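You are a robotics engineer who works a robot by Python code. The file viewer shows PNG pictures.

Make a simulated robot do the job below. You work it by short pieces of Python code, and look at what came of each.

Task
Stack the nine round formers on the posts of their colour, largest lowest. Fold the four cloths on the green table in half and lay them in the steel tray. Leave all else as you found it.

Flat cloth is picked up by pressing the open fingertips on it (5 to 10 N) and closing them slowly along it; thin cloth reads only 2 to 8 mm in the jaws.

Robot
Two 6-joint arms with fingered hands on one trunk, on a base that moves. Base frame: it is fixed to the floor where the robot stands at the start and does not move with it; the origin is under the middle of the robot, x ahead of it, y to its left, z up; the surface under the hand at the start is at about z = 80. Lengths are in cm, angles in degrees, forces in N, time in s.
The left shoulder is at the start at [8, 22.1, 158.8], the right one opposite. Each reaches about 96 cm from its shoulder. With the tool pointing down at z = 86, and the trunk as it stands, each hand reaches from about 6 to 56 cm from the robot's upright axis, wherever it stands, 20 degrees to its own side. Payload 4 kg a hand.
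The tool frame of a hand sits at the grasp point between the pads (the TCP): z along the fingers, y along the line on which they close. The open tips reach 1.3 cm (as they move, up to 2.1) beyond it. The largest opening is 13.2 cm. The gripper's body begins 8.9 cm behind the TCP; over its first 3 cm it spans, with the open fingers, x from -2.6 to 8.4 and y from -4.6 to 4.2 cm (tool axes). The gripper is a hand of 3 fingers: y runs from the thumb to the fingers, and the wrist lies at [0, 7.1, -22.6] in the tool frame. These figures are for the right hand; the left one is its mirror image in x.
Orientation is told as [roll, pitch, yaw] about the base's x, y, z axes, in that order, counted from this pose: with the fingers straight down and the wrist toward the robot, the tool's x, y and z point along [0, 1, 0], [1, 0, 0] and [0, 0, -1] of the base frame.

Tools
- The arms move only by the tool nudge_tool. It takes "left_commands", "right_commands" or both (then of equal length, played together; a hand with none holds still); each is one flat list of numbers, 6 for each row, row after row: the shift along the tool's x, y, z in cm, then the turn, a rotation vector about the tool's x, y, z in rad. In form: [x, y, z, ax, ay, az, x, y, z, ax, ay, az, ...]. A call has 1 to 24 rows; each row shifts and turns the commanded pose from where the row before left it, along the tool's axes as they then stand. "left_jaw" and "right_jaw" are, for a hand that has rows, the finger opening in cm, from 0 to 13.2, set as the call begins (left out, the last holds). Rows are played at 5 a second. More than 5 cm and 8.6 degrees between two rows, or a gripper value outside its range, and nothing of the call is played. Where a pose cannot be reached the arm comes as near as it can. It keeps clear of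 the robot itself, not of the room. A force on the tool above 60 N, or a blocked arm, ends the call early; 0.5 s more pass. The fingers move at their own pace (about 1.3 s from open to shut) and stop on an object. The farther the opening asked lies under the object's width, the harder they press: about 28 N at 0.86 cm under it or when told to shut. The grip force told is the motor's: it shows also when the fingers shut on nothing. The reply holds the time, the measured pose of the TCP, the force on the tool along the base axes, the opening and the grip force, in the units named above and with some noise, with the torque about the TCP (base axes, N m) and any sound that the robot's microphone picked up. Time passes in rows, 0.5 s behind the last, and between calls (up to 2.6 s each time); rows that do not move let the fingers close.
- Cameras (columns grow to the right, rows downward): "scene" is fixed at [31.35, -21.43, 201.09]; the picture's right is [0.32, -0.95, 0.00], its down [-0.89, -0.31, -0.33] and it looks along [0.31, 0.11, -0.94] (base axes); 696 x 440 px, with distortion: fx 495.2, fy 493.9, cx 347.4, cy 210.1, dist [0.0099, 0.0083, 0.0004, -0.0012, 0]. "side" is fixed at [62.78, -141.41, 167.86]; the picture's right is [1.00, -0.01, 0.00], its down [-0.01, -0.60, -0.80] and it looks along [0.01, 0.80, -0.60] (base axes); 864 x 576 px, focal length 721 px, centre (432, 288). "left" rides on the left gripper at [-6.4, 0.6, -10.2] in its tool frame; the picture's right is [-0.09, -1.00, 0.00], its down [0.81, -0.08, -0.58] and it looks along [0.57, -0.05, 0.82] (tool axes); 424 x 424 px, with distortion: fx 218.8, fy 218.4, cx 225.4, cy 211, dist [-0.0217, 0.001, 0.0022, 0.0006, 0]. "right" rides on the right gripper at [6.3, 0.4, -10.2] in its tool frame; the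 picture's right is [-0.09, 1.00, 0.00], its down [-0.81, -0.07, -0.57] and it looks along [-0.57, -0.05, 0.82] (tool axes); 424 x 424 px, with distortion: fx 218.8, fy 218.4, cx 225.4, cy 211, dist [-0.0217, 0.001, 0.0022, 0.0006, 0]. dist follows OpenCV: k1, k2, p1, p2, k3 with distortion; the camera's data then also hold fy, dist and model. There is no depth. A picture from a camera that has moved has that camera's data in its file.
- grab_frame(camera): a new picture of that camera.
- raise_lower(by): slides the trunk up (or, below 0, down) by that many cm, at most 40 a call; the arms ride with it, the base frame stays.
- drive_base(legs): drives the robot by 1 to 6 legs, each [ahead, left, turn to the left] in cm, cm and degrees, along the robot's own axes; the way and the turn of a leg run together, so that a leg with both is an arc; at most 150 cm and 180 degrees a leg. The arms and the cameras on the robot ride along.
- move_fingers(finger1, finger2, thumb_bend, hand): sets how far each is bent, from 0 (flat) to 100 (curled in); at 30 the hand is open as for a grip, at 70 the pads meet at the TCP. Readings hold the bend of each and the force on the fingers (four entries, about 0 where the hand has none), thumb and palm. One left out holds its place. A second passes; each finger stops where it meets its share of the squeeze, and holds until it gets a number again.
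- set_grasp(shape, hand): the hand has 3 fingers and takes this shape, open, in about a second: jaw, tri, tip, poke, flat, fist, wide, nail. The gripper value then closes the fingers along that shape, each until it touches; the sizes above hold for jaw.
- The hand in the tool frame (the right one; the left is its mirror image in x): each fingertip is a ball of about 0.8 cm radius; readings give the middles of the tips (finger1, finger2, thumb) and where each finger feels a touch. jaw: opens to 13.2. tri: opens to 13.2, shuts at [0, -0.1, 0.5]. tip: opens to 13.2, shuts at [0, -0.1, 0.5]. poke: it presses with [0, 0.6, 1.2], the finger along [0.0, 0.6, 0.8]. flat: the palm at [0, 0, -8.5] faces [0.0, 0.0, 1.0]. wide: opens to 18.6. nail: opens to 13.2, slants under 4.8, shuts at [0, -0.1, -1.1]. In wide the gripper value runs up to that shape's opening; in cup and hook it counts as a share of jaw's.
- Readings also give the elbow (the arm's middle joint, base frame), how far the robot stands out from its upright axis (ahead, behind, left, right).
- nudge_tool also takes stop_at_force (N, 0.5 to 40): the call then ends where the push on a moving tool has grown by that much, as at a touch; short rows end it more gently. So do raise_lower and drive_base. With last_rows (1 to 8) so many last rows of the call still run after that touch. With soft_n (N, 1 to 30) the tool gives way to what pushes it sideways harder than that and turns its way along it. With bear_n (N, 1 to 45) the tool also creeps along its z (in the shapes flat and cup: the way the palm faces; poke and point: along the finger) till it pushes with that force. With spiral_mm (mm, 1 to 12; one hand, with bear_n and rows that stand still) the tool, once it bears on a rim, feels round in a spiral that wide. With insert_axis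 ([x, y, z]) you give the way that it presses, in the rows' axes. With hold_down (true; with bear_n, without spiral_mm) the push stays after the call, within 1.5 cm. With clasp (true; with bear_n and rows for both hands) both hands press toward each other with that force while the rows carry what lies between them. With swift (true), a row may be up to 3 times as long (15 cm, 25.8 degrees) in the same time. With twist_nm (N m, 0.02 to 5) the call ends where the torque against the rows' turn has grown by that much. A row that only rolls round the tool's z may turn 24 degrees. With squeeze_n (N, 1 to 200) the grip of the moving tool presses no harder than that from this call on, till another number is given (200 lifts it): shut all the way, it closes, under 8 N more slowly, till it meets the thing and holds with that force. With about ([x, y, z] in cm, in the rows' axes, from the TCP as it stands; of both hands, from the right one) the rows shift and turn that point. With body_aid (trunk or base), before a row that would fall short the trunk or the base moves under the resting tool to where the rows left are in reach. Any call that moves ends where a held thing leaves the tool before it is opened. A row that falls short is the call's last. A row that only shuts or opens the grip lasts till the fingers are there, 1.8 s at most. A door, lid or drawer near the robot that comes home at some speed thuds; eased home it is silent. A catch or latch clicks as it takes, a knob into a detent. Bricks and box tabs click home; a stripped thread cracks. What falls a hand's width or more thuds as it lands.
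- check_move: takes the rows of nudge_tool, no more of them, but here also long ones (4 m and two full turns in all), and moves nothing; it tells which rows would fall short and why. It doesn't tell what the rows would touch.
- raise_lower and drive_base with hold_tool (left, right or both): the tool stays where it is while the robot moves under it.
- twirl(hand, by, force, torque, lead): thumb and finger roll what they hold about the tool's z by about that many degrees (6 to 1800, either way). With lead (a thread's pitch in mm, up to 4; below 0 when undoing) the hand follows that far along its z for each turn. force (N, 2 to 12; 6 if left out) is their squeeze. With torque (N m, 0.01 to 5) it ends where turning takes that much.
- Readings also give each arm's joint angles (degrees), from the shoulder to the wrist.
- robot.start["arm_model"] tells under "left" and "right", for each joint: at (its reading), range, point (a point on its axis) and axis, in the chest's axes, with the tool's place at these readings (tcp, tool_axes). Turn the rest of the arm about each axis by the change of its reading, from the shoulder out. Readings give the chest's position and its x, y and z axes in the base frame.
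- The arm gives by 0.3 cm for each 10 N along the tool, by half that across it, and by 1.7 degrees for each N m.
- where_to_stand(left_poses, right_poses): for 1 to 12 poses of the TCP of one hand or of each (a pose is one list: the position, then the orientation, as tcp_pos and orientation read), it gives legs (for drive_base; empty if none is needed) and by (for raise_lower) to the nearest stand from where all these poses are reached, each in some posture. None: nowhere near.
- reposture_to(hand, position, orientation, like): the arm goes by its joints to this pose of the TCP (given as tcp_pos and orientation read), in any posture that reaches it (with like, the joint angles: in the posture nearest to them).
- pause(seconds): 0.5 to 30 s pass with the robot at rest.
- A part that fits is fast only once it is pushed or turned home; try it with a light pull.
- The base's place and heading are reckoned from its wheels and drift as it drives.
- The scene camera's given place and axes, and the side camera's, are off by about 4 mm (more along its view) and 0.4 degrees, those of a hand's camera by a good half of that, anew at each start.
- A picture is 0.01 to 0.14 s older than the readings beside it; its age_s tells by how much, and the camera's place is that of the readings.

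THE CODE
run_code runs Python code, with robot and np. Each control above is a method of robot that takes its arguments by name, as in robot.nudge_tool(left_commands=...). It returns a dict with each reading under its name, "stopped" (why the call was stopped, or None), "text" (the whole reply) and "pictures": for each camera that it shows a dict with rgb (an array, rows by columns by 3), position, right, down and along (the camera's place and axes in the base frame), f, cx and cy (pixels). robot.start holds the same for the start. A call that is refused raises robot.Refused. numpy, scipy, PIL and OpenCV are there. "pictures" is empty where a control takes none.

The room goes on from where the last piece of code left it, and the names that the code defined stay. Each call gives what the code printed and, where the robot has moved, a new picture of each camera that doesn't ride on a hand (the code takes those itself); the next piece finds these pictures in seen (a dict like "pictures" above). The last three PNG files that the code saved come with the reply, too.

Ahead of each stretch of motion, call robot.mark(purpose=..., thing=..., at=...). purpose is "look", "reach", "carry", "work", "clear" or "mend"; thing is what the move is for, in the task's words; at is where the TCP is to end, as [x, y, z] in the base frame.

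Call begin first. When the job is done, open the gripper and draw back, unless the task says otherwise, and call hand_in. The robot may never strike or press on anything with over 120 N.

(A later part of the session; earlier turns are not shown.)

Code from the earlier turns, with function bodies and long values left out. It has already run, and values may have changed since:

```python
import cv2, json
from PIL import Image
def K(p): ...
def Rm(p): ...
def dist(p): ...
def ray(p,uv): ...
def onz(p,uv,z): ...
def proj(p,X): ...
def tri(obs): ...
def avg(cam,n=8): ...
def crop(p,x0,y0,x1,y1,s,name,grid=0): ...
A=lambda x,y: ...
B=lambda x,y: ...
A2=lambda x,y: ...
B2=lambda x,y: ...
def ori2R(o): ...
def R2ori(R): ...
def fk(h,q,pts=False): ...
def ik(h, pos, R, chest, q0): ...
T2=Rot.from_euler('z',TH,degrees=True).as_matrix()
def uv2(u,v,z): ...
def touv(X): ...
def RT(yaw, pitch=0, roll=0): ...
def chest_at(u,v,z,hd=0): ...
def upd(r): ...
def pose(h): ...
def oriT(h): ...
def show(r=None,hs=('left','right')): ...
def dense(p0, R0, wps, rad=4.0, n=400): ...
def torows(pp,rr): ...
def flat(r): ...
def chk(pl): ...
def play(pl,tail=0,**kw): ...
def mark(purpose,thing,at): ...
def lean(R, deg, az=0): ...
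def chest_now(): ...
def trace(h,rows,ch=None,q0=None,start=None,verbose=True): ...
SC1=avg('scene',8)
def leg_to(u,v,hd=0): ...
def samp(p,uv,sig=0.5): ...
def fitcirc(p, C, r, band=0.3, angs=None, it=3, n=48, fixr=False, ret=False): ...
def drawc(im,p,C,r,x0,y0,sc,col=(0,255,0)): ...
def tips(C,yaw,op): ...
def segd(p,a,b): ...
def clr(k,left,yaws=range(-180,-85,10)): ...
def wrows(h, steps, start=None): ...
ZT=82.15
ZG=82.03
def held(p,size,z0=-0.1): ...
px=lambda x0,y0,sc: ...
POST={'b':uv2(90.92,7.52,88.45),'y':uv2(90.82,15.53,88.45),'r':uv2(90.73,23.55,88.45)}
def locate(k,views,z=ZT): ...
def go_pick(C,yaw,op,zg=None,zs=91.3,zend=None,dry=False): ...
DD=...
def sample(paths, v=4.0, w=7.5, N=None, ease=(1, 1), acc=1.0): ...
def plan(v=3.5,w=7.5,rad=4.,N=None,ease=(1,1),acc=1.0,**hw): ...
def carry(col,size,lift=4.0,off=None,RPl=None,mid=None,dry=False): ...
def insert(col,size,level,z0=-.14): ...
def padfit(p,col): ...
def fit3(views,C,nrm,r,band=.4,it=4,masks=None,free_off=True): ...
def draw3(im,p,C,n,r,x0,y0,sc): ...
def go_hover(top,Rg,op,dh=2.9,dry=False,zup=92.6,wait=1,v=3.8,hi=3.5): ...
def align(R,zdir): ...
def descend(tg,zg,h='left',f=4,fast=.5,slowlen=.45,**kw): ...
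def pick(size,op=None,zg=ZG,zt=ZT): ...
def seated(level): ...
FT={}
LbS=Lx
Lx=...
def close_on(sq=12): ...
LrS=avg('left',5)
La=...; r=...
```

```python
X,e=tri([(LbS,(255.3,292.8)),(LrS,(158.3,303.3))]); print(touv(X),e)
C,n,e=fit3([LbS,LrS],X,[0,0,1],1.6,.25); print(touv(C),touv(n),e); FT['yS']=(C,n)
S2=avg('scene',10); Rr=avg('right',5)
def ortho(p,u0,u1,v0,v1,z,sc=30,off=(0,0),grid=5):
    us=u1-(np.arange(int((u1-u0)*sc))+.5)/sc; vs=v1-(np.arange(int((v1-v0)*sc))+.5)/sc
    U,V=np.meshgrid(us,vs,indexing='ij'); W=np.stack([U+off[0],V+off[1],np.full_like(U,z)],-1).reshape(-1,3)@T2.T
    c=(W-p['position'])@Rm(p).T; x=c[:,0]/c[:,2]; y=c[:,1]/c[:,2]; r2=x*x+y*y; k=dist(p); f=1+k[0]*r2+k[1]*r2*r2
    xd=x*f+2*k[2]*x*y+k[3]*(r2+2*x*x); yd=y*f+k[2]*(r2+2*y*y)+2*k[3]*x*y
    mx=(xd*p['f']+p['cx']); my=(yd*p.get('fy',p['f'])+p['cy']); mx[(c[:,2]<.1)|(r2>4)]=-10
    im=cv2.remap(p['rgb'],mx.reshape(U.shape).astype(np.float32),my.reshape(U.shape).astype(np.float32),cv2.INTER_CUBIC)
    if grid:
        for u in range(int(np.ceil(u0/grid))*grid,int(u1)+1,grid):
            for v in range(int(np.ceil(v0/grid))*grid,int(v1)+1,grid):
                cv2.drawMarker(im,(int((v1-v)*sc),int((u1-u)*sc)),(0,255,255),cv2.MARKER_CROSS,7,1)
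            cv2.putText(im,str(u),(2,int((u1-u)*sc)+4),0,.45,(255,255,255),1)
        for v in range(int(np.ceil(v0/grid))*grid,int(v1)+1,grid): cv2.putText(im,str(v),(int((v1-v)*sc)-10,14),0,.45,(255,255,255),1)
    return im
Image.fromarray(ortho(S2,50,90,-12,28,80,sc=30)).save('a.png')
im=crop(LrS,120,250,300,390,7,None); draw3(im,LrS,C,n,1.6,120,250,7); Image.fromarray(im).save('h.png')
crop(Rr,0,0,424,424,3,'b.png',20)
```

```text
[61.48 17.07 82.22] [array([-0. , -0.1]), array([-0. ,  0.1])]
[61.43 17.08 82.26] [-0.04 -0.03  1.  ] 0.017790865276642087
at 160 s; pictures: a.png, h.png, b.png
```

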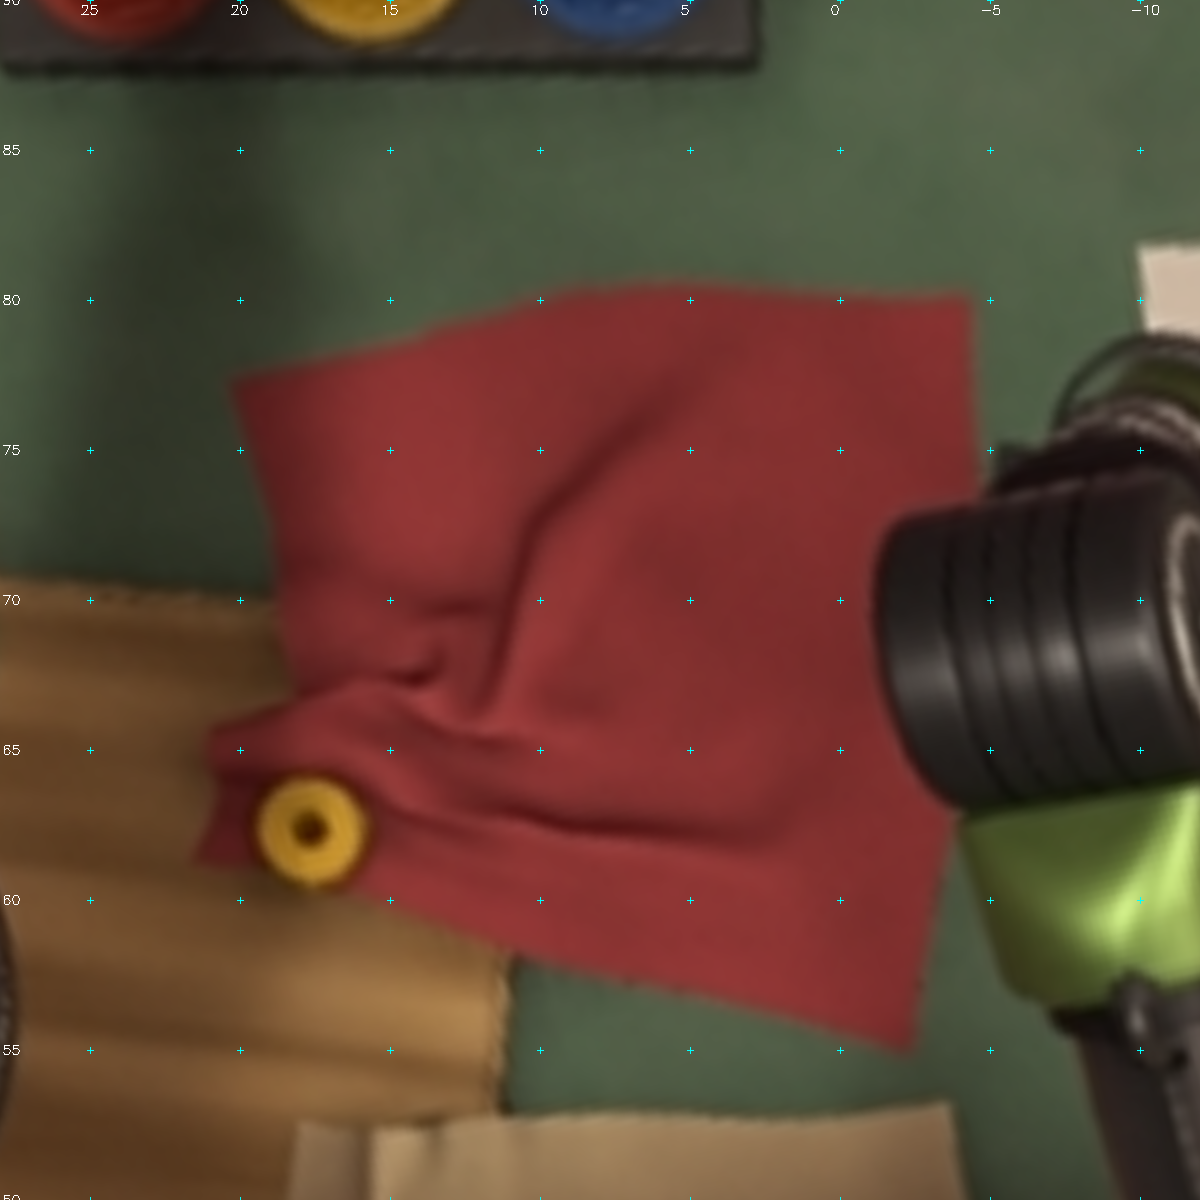

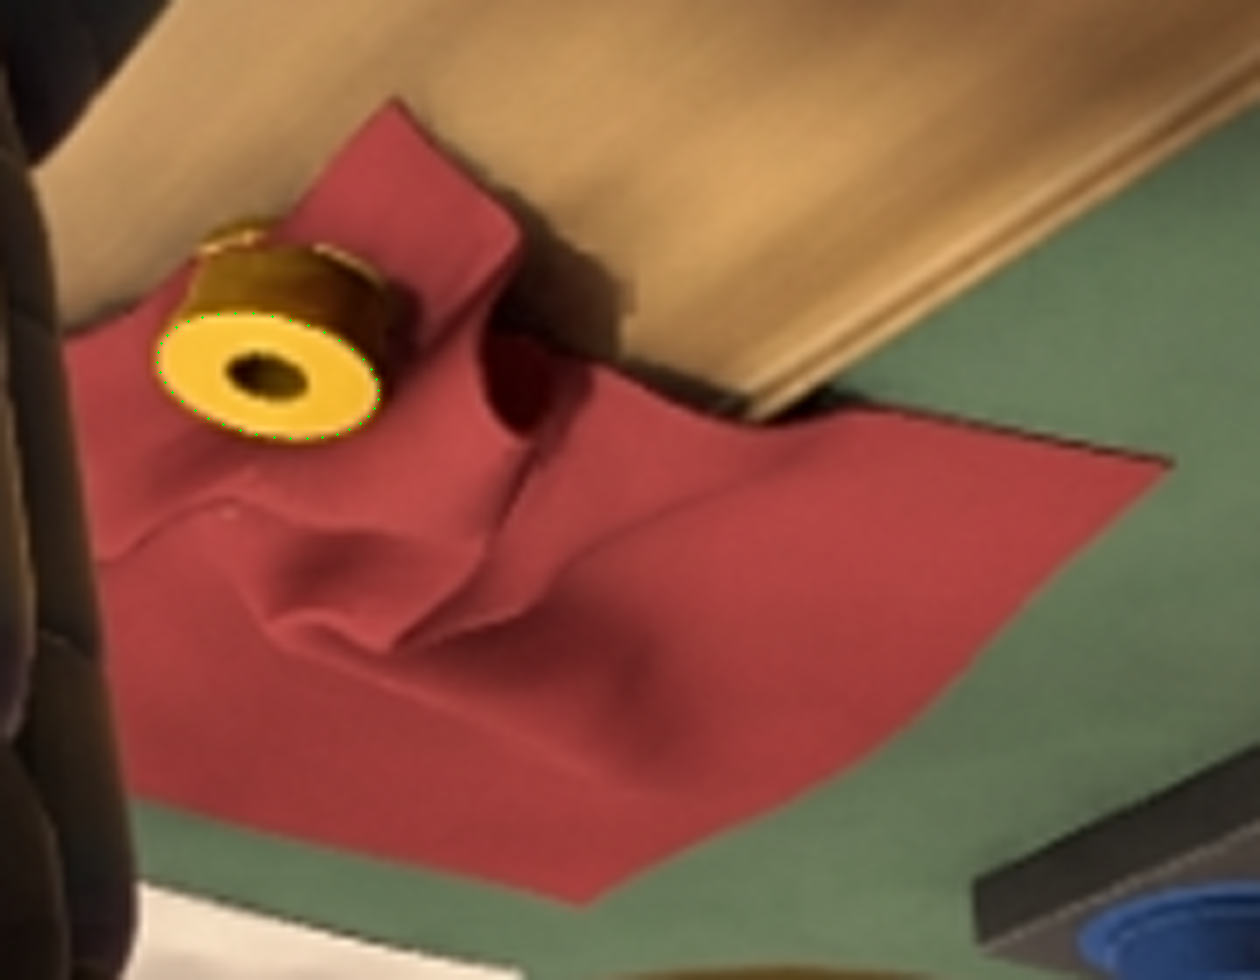

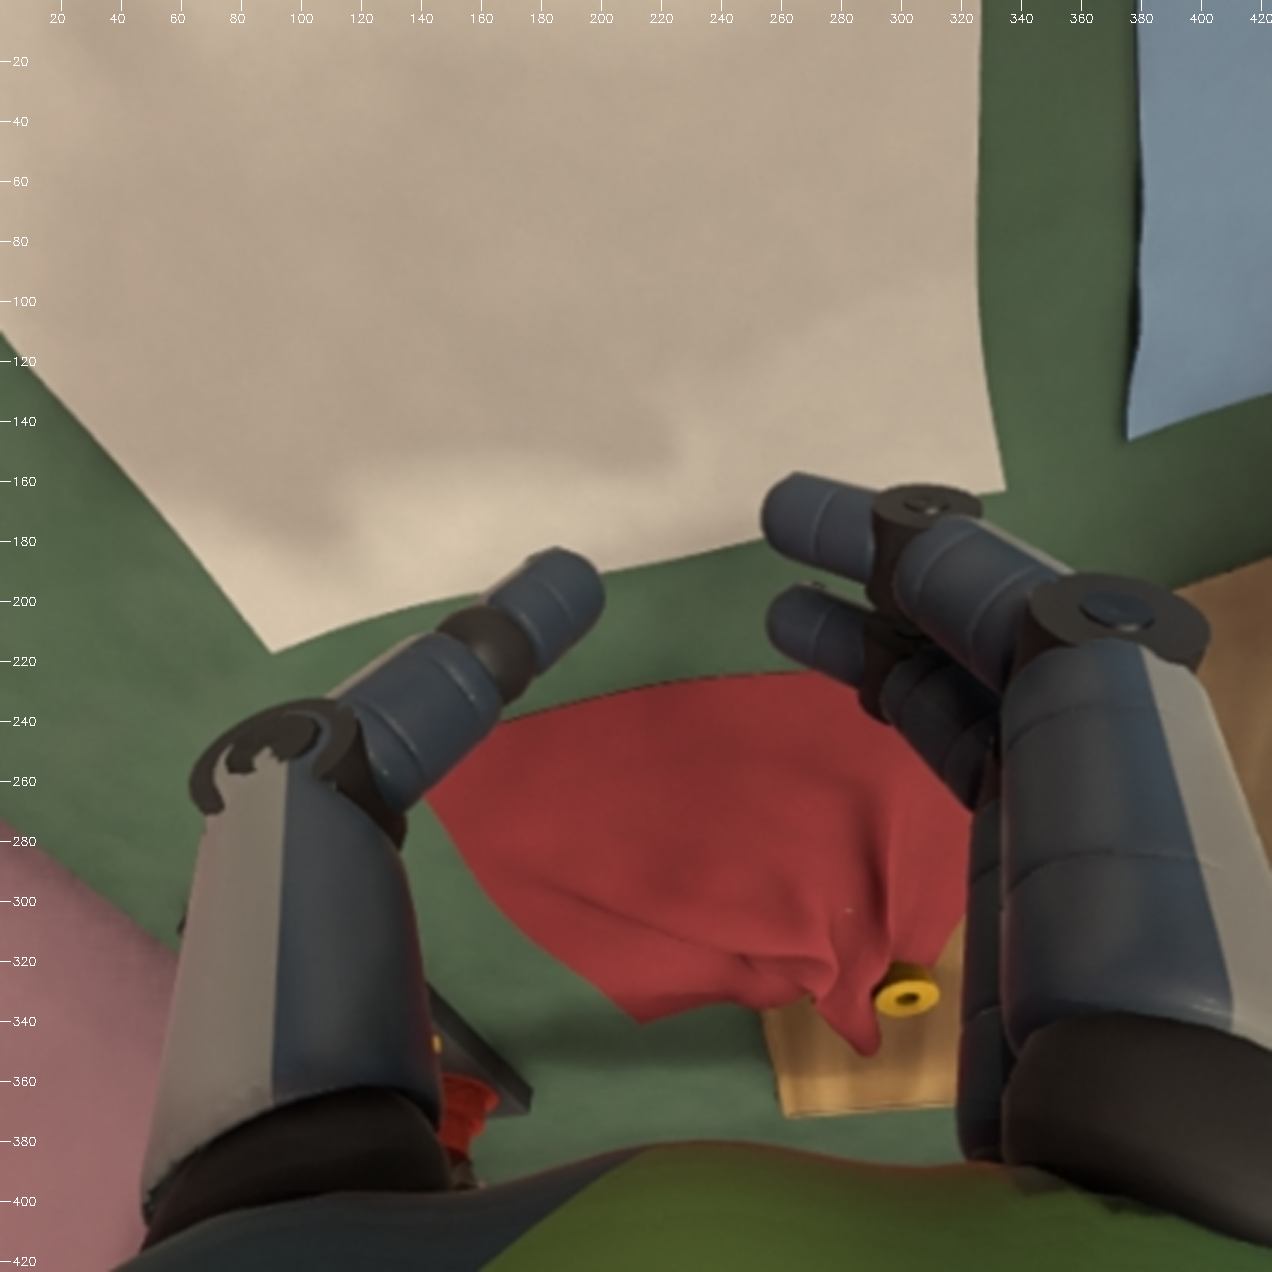

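```python
mark('mend','red cloth',uv2(74.2,16.3,81.5))
r=go_hover(uv2(74.2,16.3,80.3),RT(-160),4.0,dh=3.2,hi=4.0); show(r,['left'])
Lx=avg('left',4); crop(Lx,0,0,424,424,3,'h.png',20)
Image.fromarray(ortho(Lx,60,88,0,28,80.3,sc=36)).save('a.png')
```

```text
left min [ -13.   14.   58.  -23.  -82. -151.] max [  -4.   42.  100.  -20.  -66. -143.] end [ -13.   14.   97.  -21.  -77. -149.] maxstep 7.0 err 0.0
15 rows
t=164.2 left uv [74.14 16.3  83.37] ori [  -0.3    0.2 -159.9] F [-0.2, -0.3, -0.1] w 4.03 grip 0.0 ff [0.0, 0.0, 0.0, 0.1, 0.0, 0.1] tips [[-1.19, 2.83, 0.48], [1.24, 2.79, 0.49], [-0.03, -2.85, 0.48]] q [-13.8, 13.5, 0.0, 97.6, -21.6, -76.9, -148.3]
at 164 s; pictures: scene, side, h.png, a.png
```

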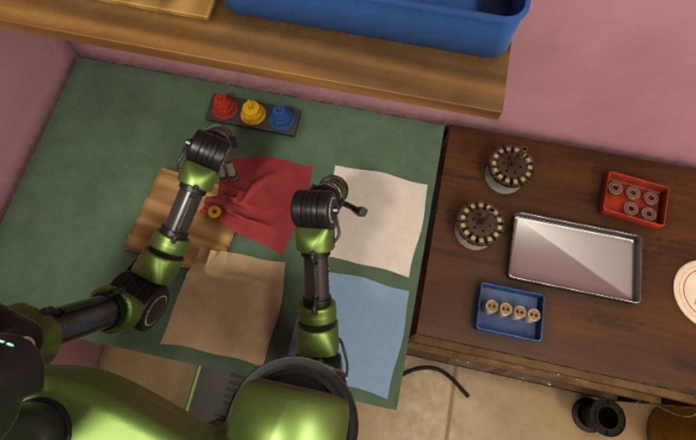

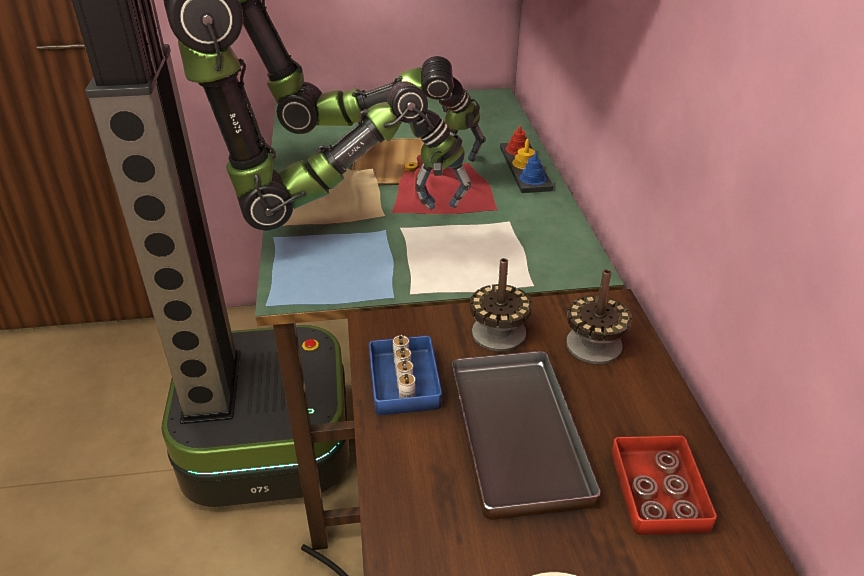

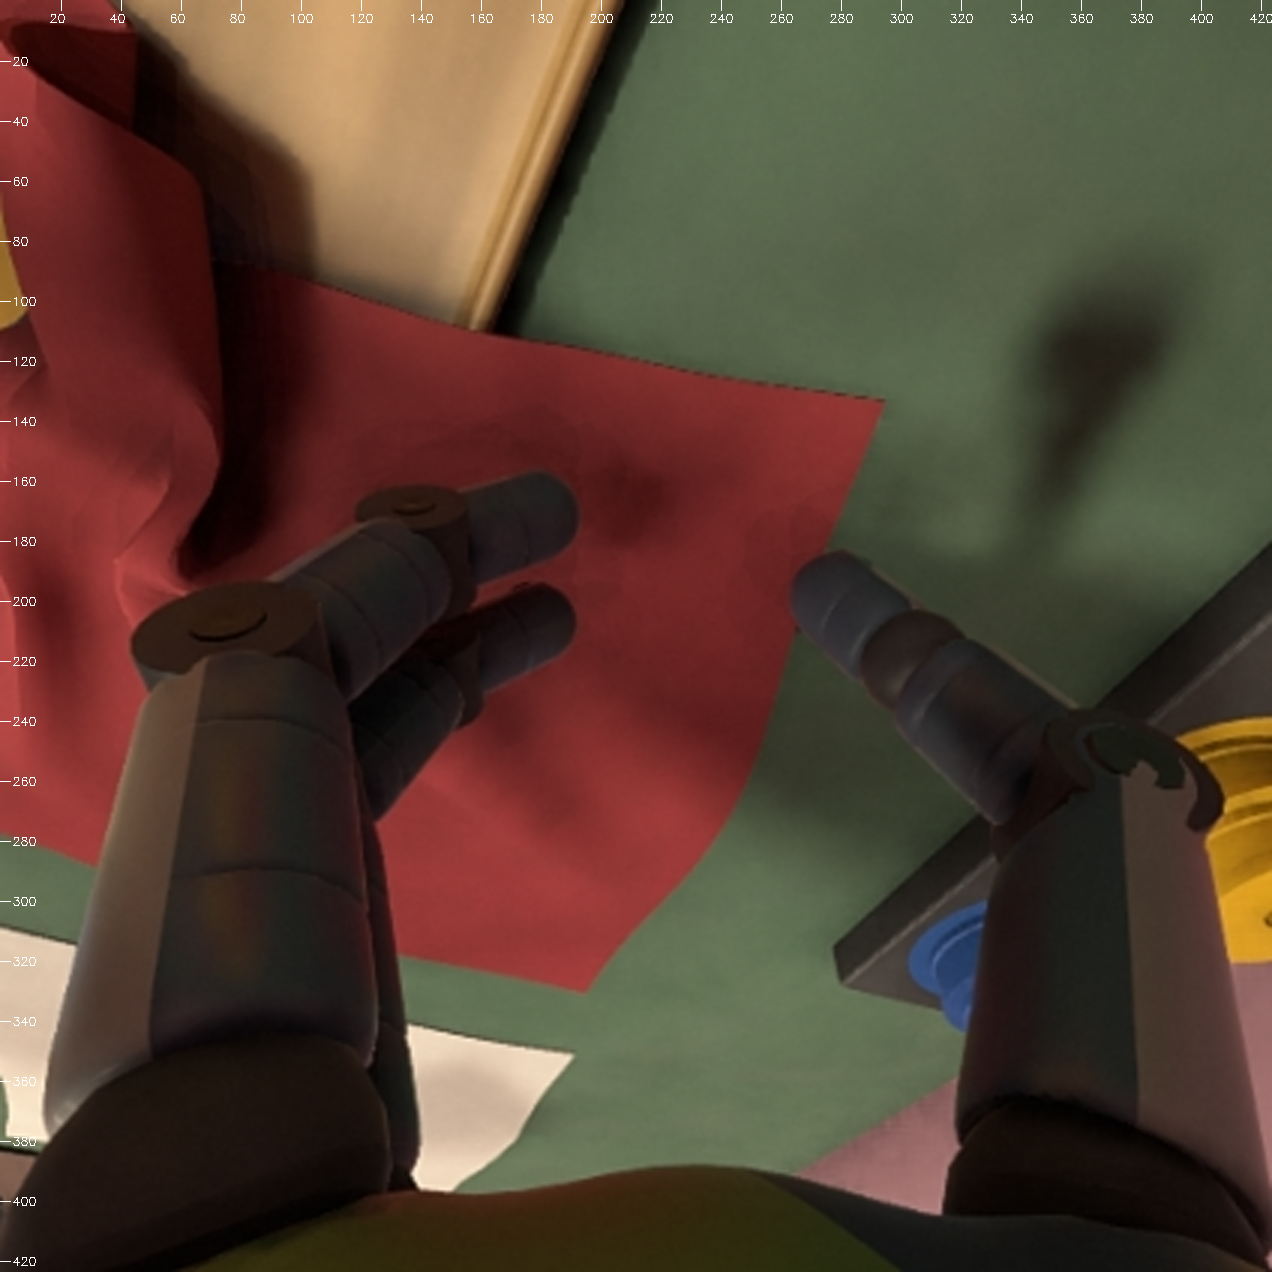

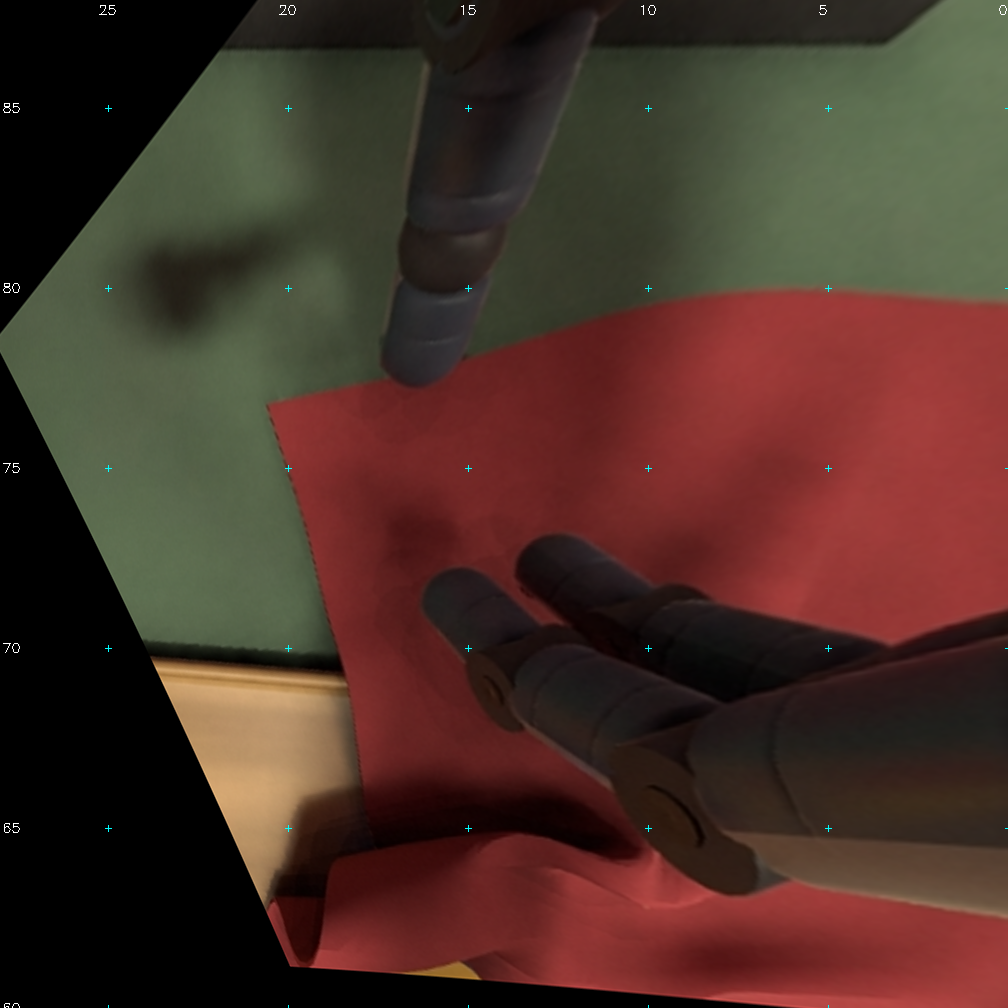

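```python
r=play({'left':wrows('left',[uv2(0.1,0,-.45)]*3+[[0,0,-.2]]*5)},stop_at_force=3,left_jaw=2.0); show(r,['left'])
prof=np.array([.3,.6,.9,1,1,1,1,.9,.7,.4,.2]); d=uv2(8,-0.8,0)
r=play({'left':wrows('left',[[0,0,0]]+[d*k/prof.sum() for k in prof])},bear_n=4); show(r,['left'])
Lx=avg('left',4); Rr=avg('right',4); S2=avg('scene',4)
Image.fromarray(np.hstack([crop(Lx,0,0,424,424,2,None),crop(Rr,0,0,424,424,2,None)])).save('h.png')
Image.fromarray(ortho(S2,50,90,-12,28,80,sc=25)).save('a.png')
```

```text
STOPPED: stopped in row 8 (left hand): the force on the tool changed by as much as was asked; the commanded pose now lies on the row's line, as far along as the tool got
t=166.3 left uv [74.42 16.31 81.54] ori [  -0.3    0.2 -159.9] F [-0.1, 0.5, 0.0] w 2.08 grip 0.1 ff [0.0, 0.0, 0.1, 0.0, 0.1, 0.0] tips [[-1.16, 1.82, 0.47], [1.25, 1.8, 0.49], [-0.05, -1.87, 0.37]] q [-13.7, 13.3, 0.0, 94.8, -21.9, -74.0, -147.2]
t=169.1 left uv [82.36 15.46 81.51] ori [  -0.3    0.2 -159.9] F [-2.7, -0.3, 3.4] w 2.03 grip 0.0 ff [0.0, 0.0, 0.1, 0.0, 0.0, 0.0] tips [[-1.21, 1.66, 0.47], [1.25, 1.8, 0.49], [-0.05, -1.87, 0.37]] q [-12.6, 25.8, 0.0, 76.3, -22.0, -68.1, -145.9]
at 169 s; pictures: scene, side, h.png, a.png
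```

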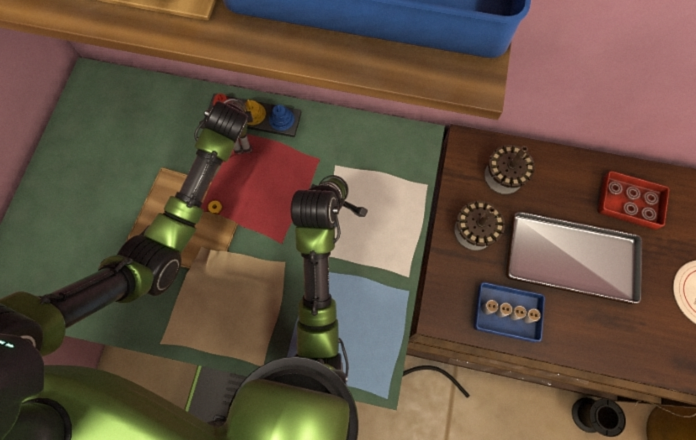

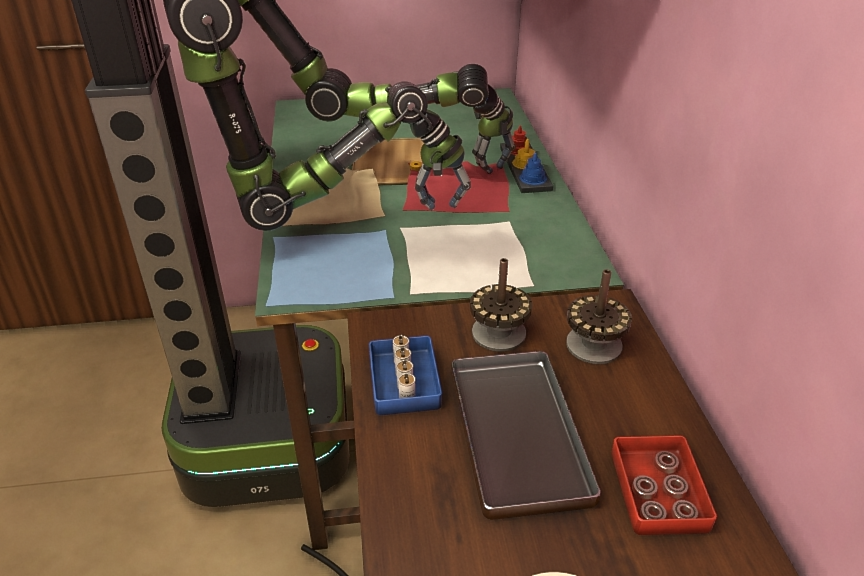

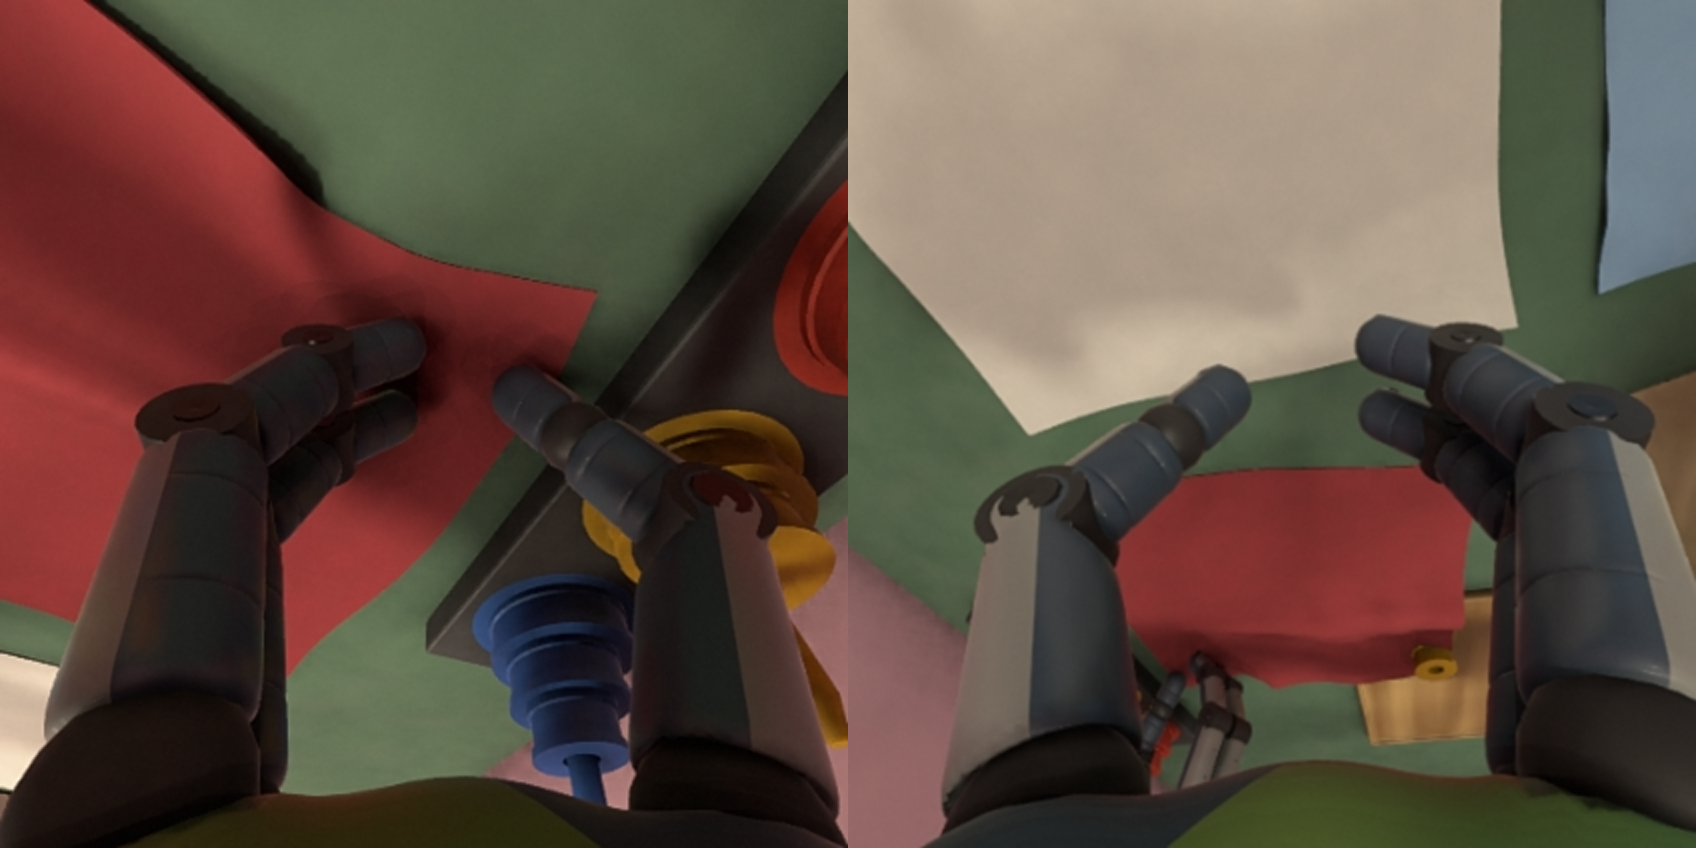

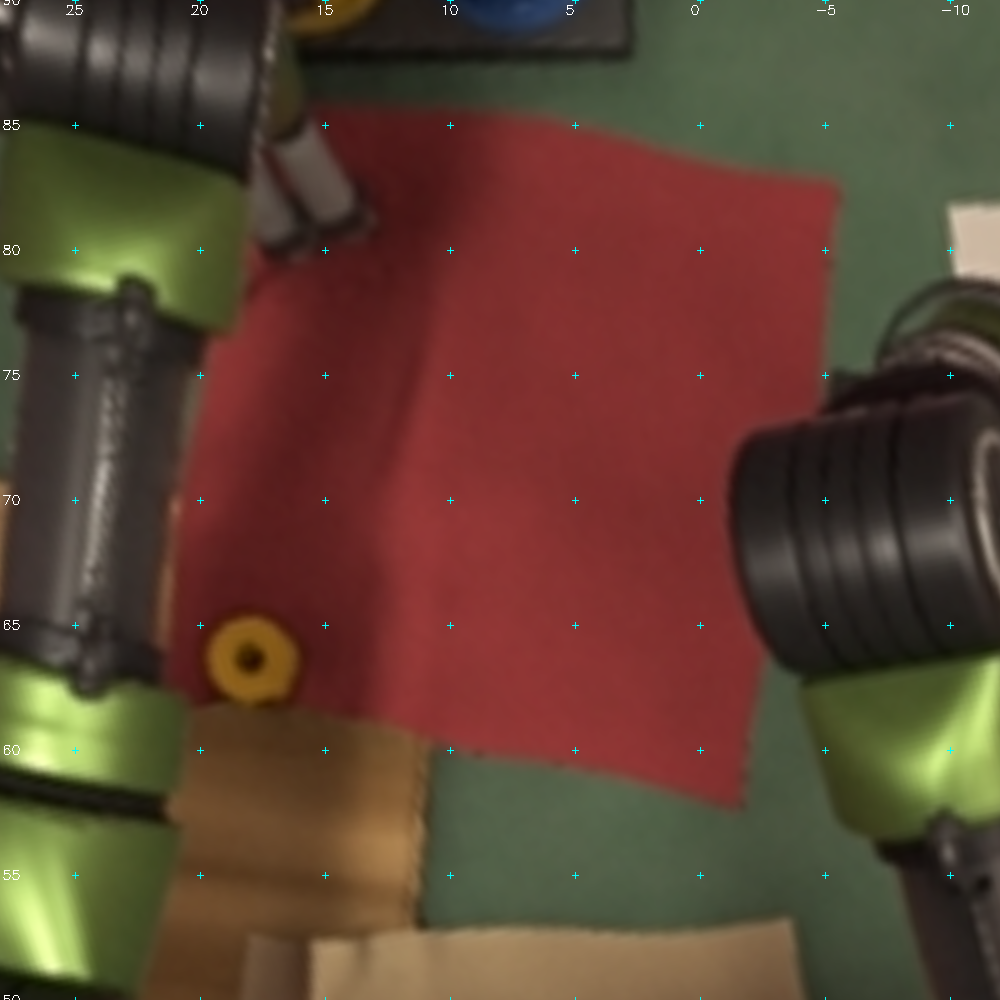

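```python
X,e=tri([(S2,proj(S2,uv2(63.7,18.05,80))),(Rr,((1436-848)/2,666/2))]); print(touv(X),e)
C0=onz(S2,proj(S2,uv2(63.7,18.05,80)),81.8)+uv2(-.45,0,.45); print(touv(C0))
p,R=pose('left'); Rg=RT(-172); g=C0+[0,0,2.8]
mark('reach','small yellow former',C0)
pl=plan(v=3,left=[(p+[0,0,3.5],R,2.5),(g+[0,0,1.5],Rg,2),(g,Rg)]); trace('left',pl['left'])
r=play(pl,left_jaw=2.0 if False else 4.3); show(r,['left'])
Lx=avg('left',5); C,n,e=fit3([Lx],C0,[0,0,1],1.6,.5,it=6); print(touv(C),touv(n),e)
im=crop(Lx,100,60,350,260,5,None); draw3(im,Lx,C,n,1.6,100,60,5); Image.fromarray(im).save('h.png')
```

```text
[62.79 17.24 82.01] [array([-0. ,  1.2]), array([-1.7,  1.1])]
[62.72 17.41 82.25]
left min [ -13.   -3.   76.  -22.  -82. -162.] max [ -12.   26.  121.  -13.  -69. -146.] end [ -13.   -3.  120.  -13.  -80. -161.] maxstep 6.0 err 0.0
t=172.3 left uv [62.79 17.45 84.96] ori [   0.    -0.3 -172.1] F [0.2, -0.2, -0.3] w 4.32 grip 0.1 ff [0.0, 0.0, 0.0, 0.0, 0.1, 0.0] tips [[-1.35, 2.91, 0.49], [1.15, 3.01, 0.47], [-0.07, -3.09, 0.41]] q [-13.7, -3.0, 0.0, 120.6, -13.6, -80.0, -161.0]
[62.71 17.42 82.36] [ 0.01 -0.04  1.  ] 0.008023052895719585
at 172 s; pictures: scene, side, h.png
```

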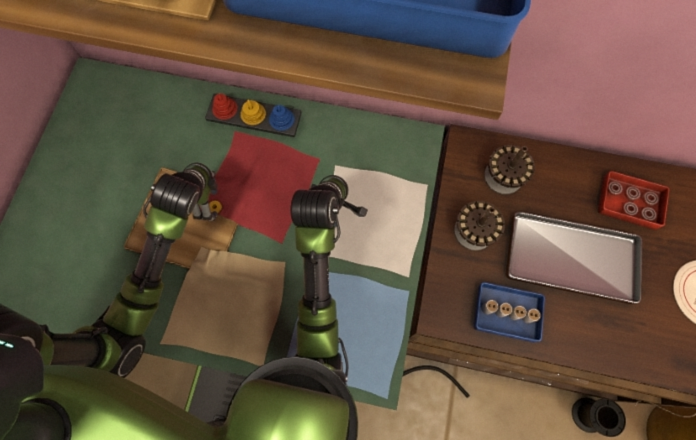

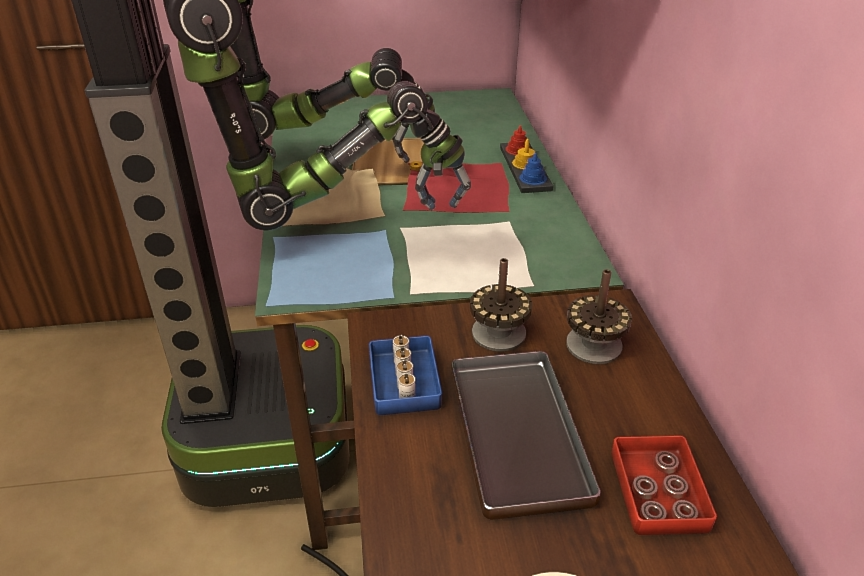

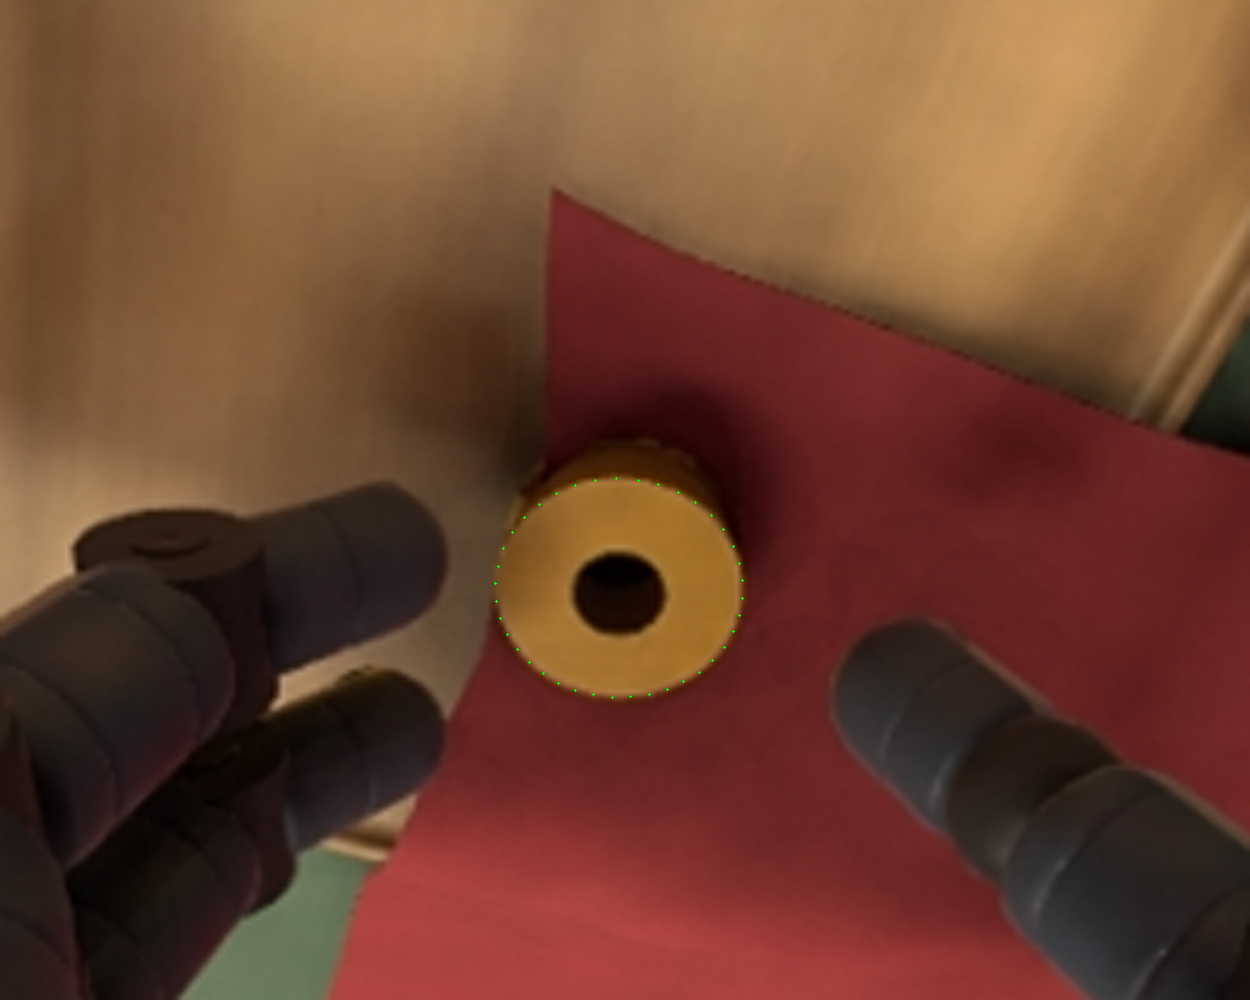

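```python
p,R=pose('left'); Rg=align(R,-n*0.6-np.array([0,0,.4])); Rg=align(R,(-n*0.6-np.array([0,0,.4]))/np.linalg.norm(n*.6+np.array([0,0,.4]))); g=C+n*0.02
pl=plan(v=.5,w=1,rad=.3,acc=.2,left=[(g+n*1.8,Rg),(g,Rg)])
r=play(pl,stop_at_force=4); show(r,['left'])
if not r['stopped']:
    r=close_on(); show(r,['left'])
    p,R=pose('left'); mark('carry','small yellow former',[*POST['y'][:2],86.4])
    r=play(plan(v=1.5,acc=.6,left=[(p+[0,0,3.0],R)])); show(r,['left'])
    Lx=avg('left',4); Rr=avg('right',3); p,R=pose('left'); C2,n2,e=fit3([Lx],p,[0,0,1],1.6,.3); print(R.T@(C2-p),R.T@n2,e)
    Image.fromarray(np.hstack([crop(Lx,0,0,424,424,2,None),crop(Rr,0,0,424,424,2,None)])).save('h.png')
```

```text
t=174.1 left uv [62.67 17.47 82.3 ] ori [  -1.     0.1 -172.1] F [-0.1, 0.2, 0.0] w 4.32 grip 0.0 ff [0.0, 0.1, 0.1, 0.1, 0.0, 0.1] tips [[-1.35, 2.91, 0.49], [1.15, 3.01, 0.47], [-0.07, -3.09, 0.41]] q [-14.5, -4.5, 0.0, 117.4, -15.2, -75.6, -159.6]
t=175.6 left uv [62.69 17.47 82.3 ] ori [  -1.     0.1 -172.1] F [-0.3, 0.0, 0.0] w 2.44 grip 8.5 ff [3.7, 5.1, 0.0, 0.1, 8.6, 0.0] tips [[-1.15, 1.85, 0.53], [1.23, 2.05, 0.5], [-0.01, -1.95, 0.41]] q [-14.5, -4.6, 0.0, 117.4, -15.2, -75.5, -159.6]
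t=177.0 left uv [62.71 17.41 85.24] ori [  -1.     0.1 -172.1] F [-0.3, -0.1, -1.0] w 2.42 grip 8.3 ff [3.7, 4.8, 0.0, 0.1, 8.4, 0.0] tips [[-1.15, 1.85, 0.53], [1.23, 2.05, 0.5], [-0.01, -1.95, 0.41]] q [-14.6, -3.0, 0.0, 121.0, -14.9, -80.5, -160.9]
[ 0.1   0.02 -0.02] [ 0.02  0.03 -1.  ] 0.008179359889717519
at 177 s; pictures: scene, side, h.png
```

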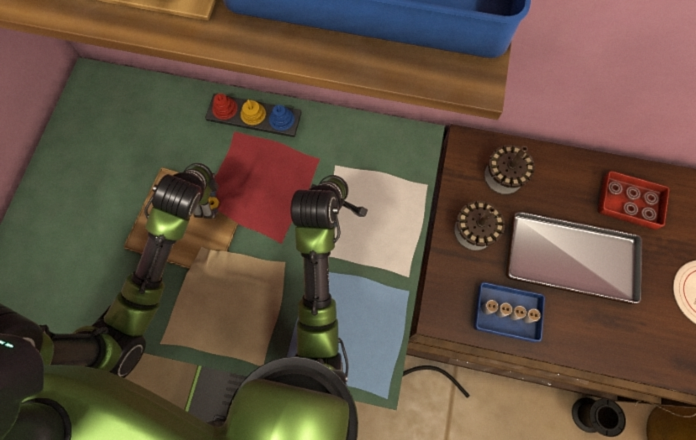

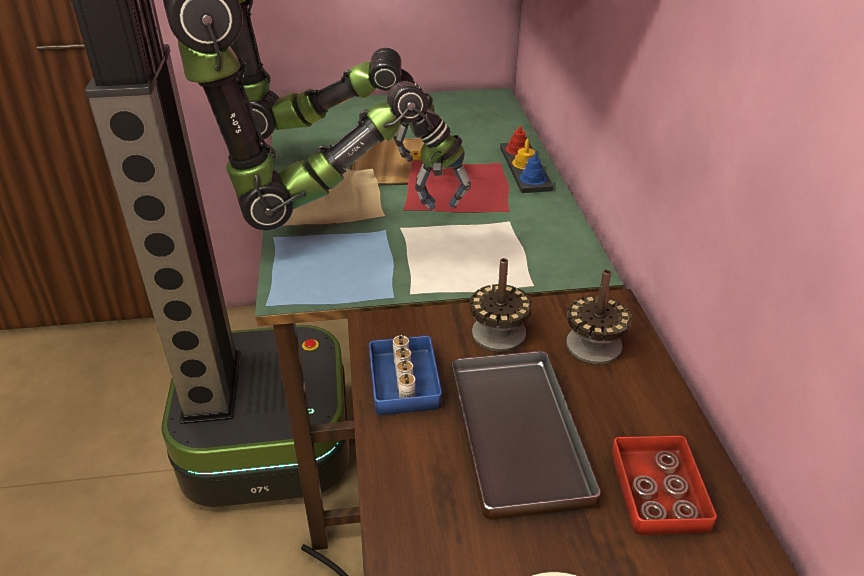

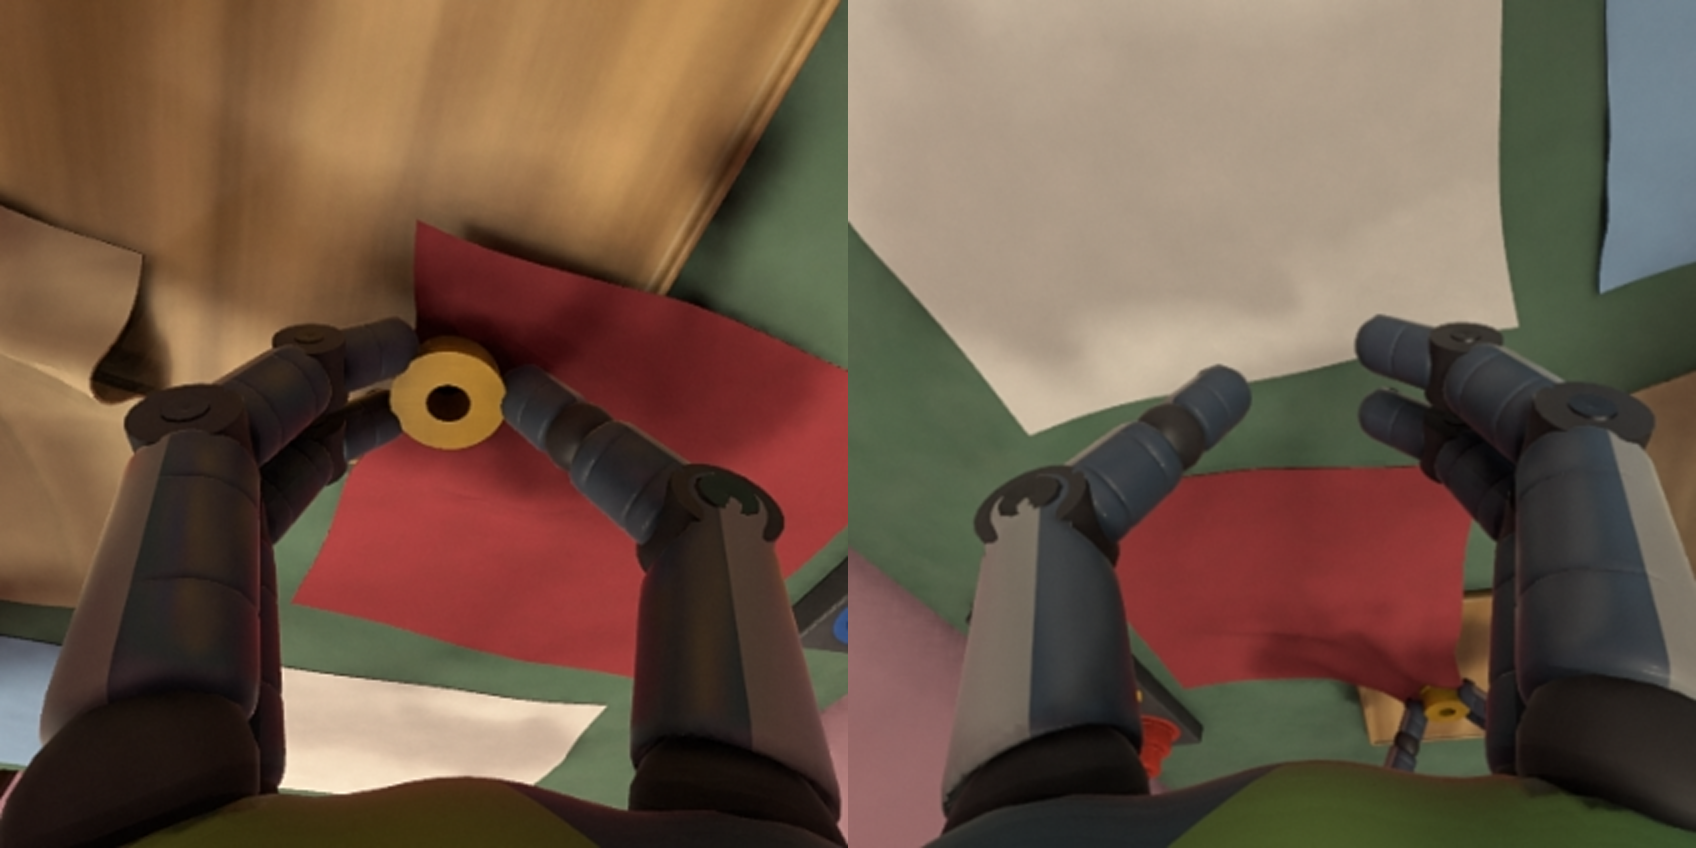

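```python
Lx=avg('left',8); Rr=avg('right',8); S3=avg('side',8)
im=crop(Lx,160,90,340,250,7,None); Image.fromarray((255*(im/255.)**.6).astype(np.uint8)).save('h.png')
crop(Rr,230,300,340,385,12,'a.png'); crop(S3,390,135,440,190,20,'b.png')
print(touv(tri([(Lx,(208,110.5)),(avg('scene',3),proj(SC1,uv2(62,21,81)))])[0]))
```

```text
[61.31 20.87 81.91]
at 177 s; pictures: h.png, a.png, b.png
```

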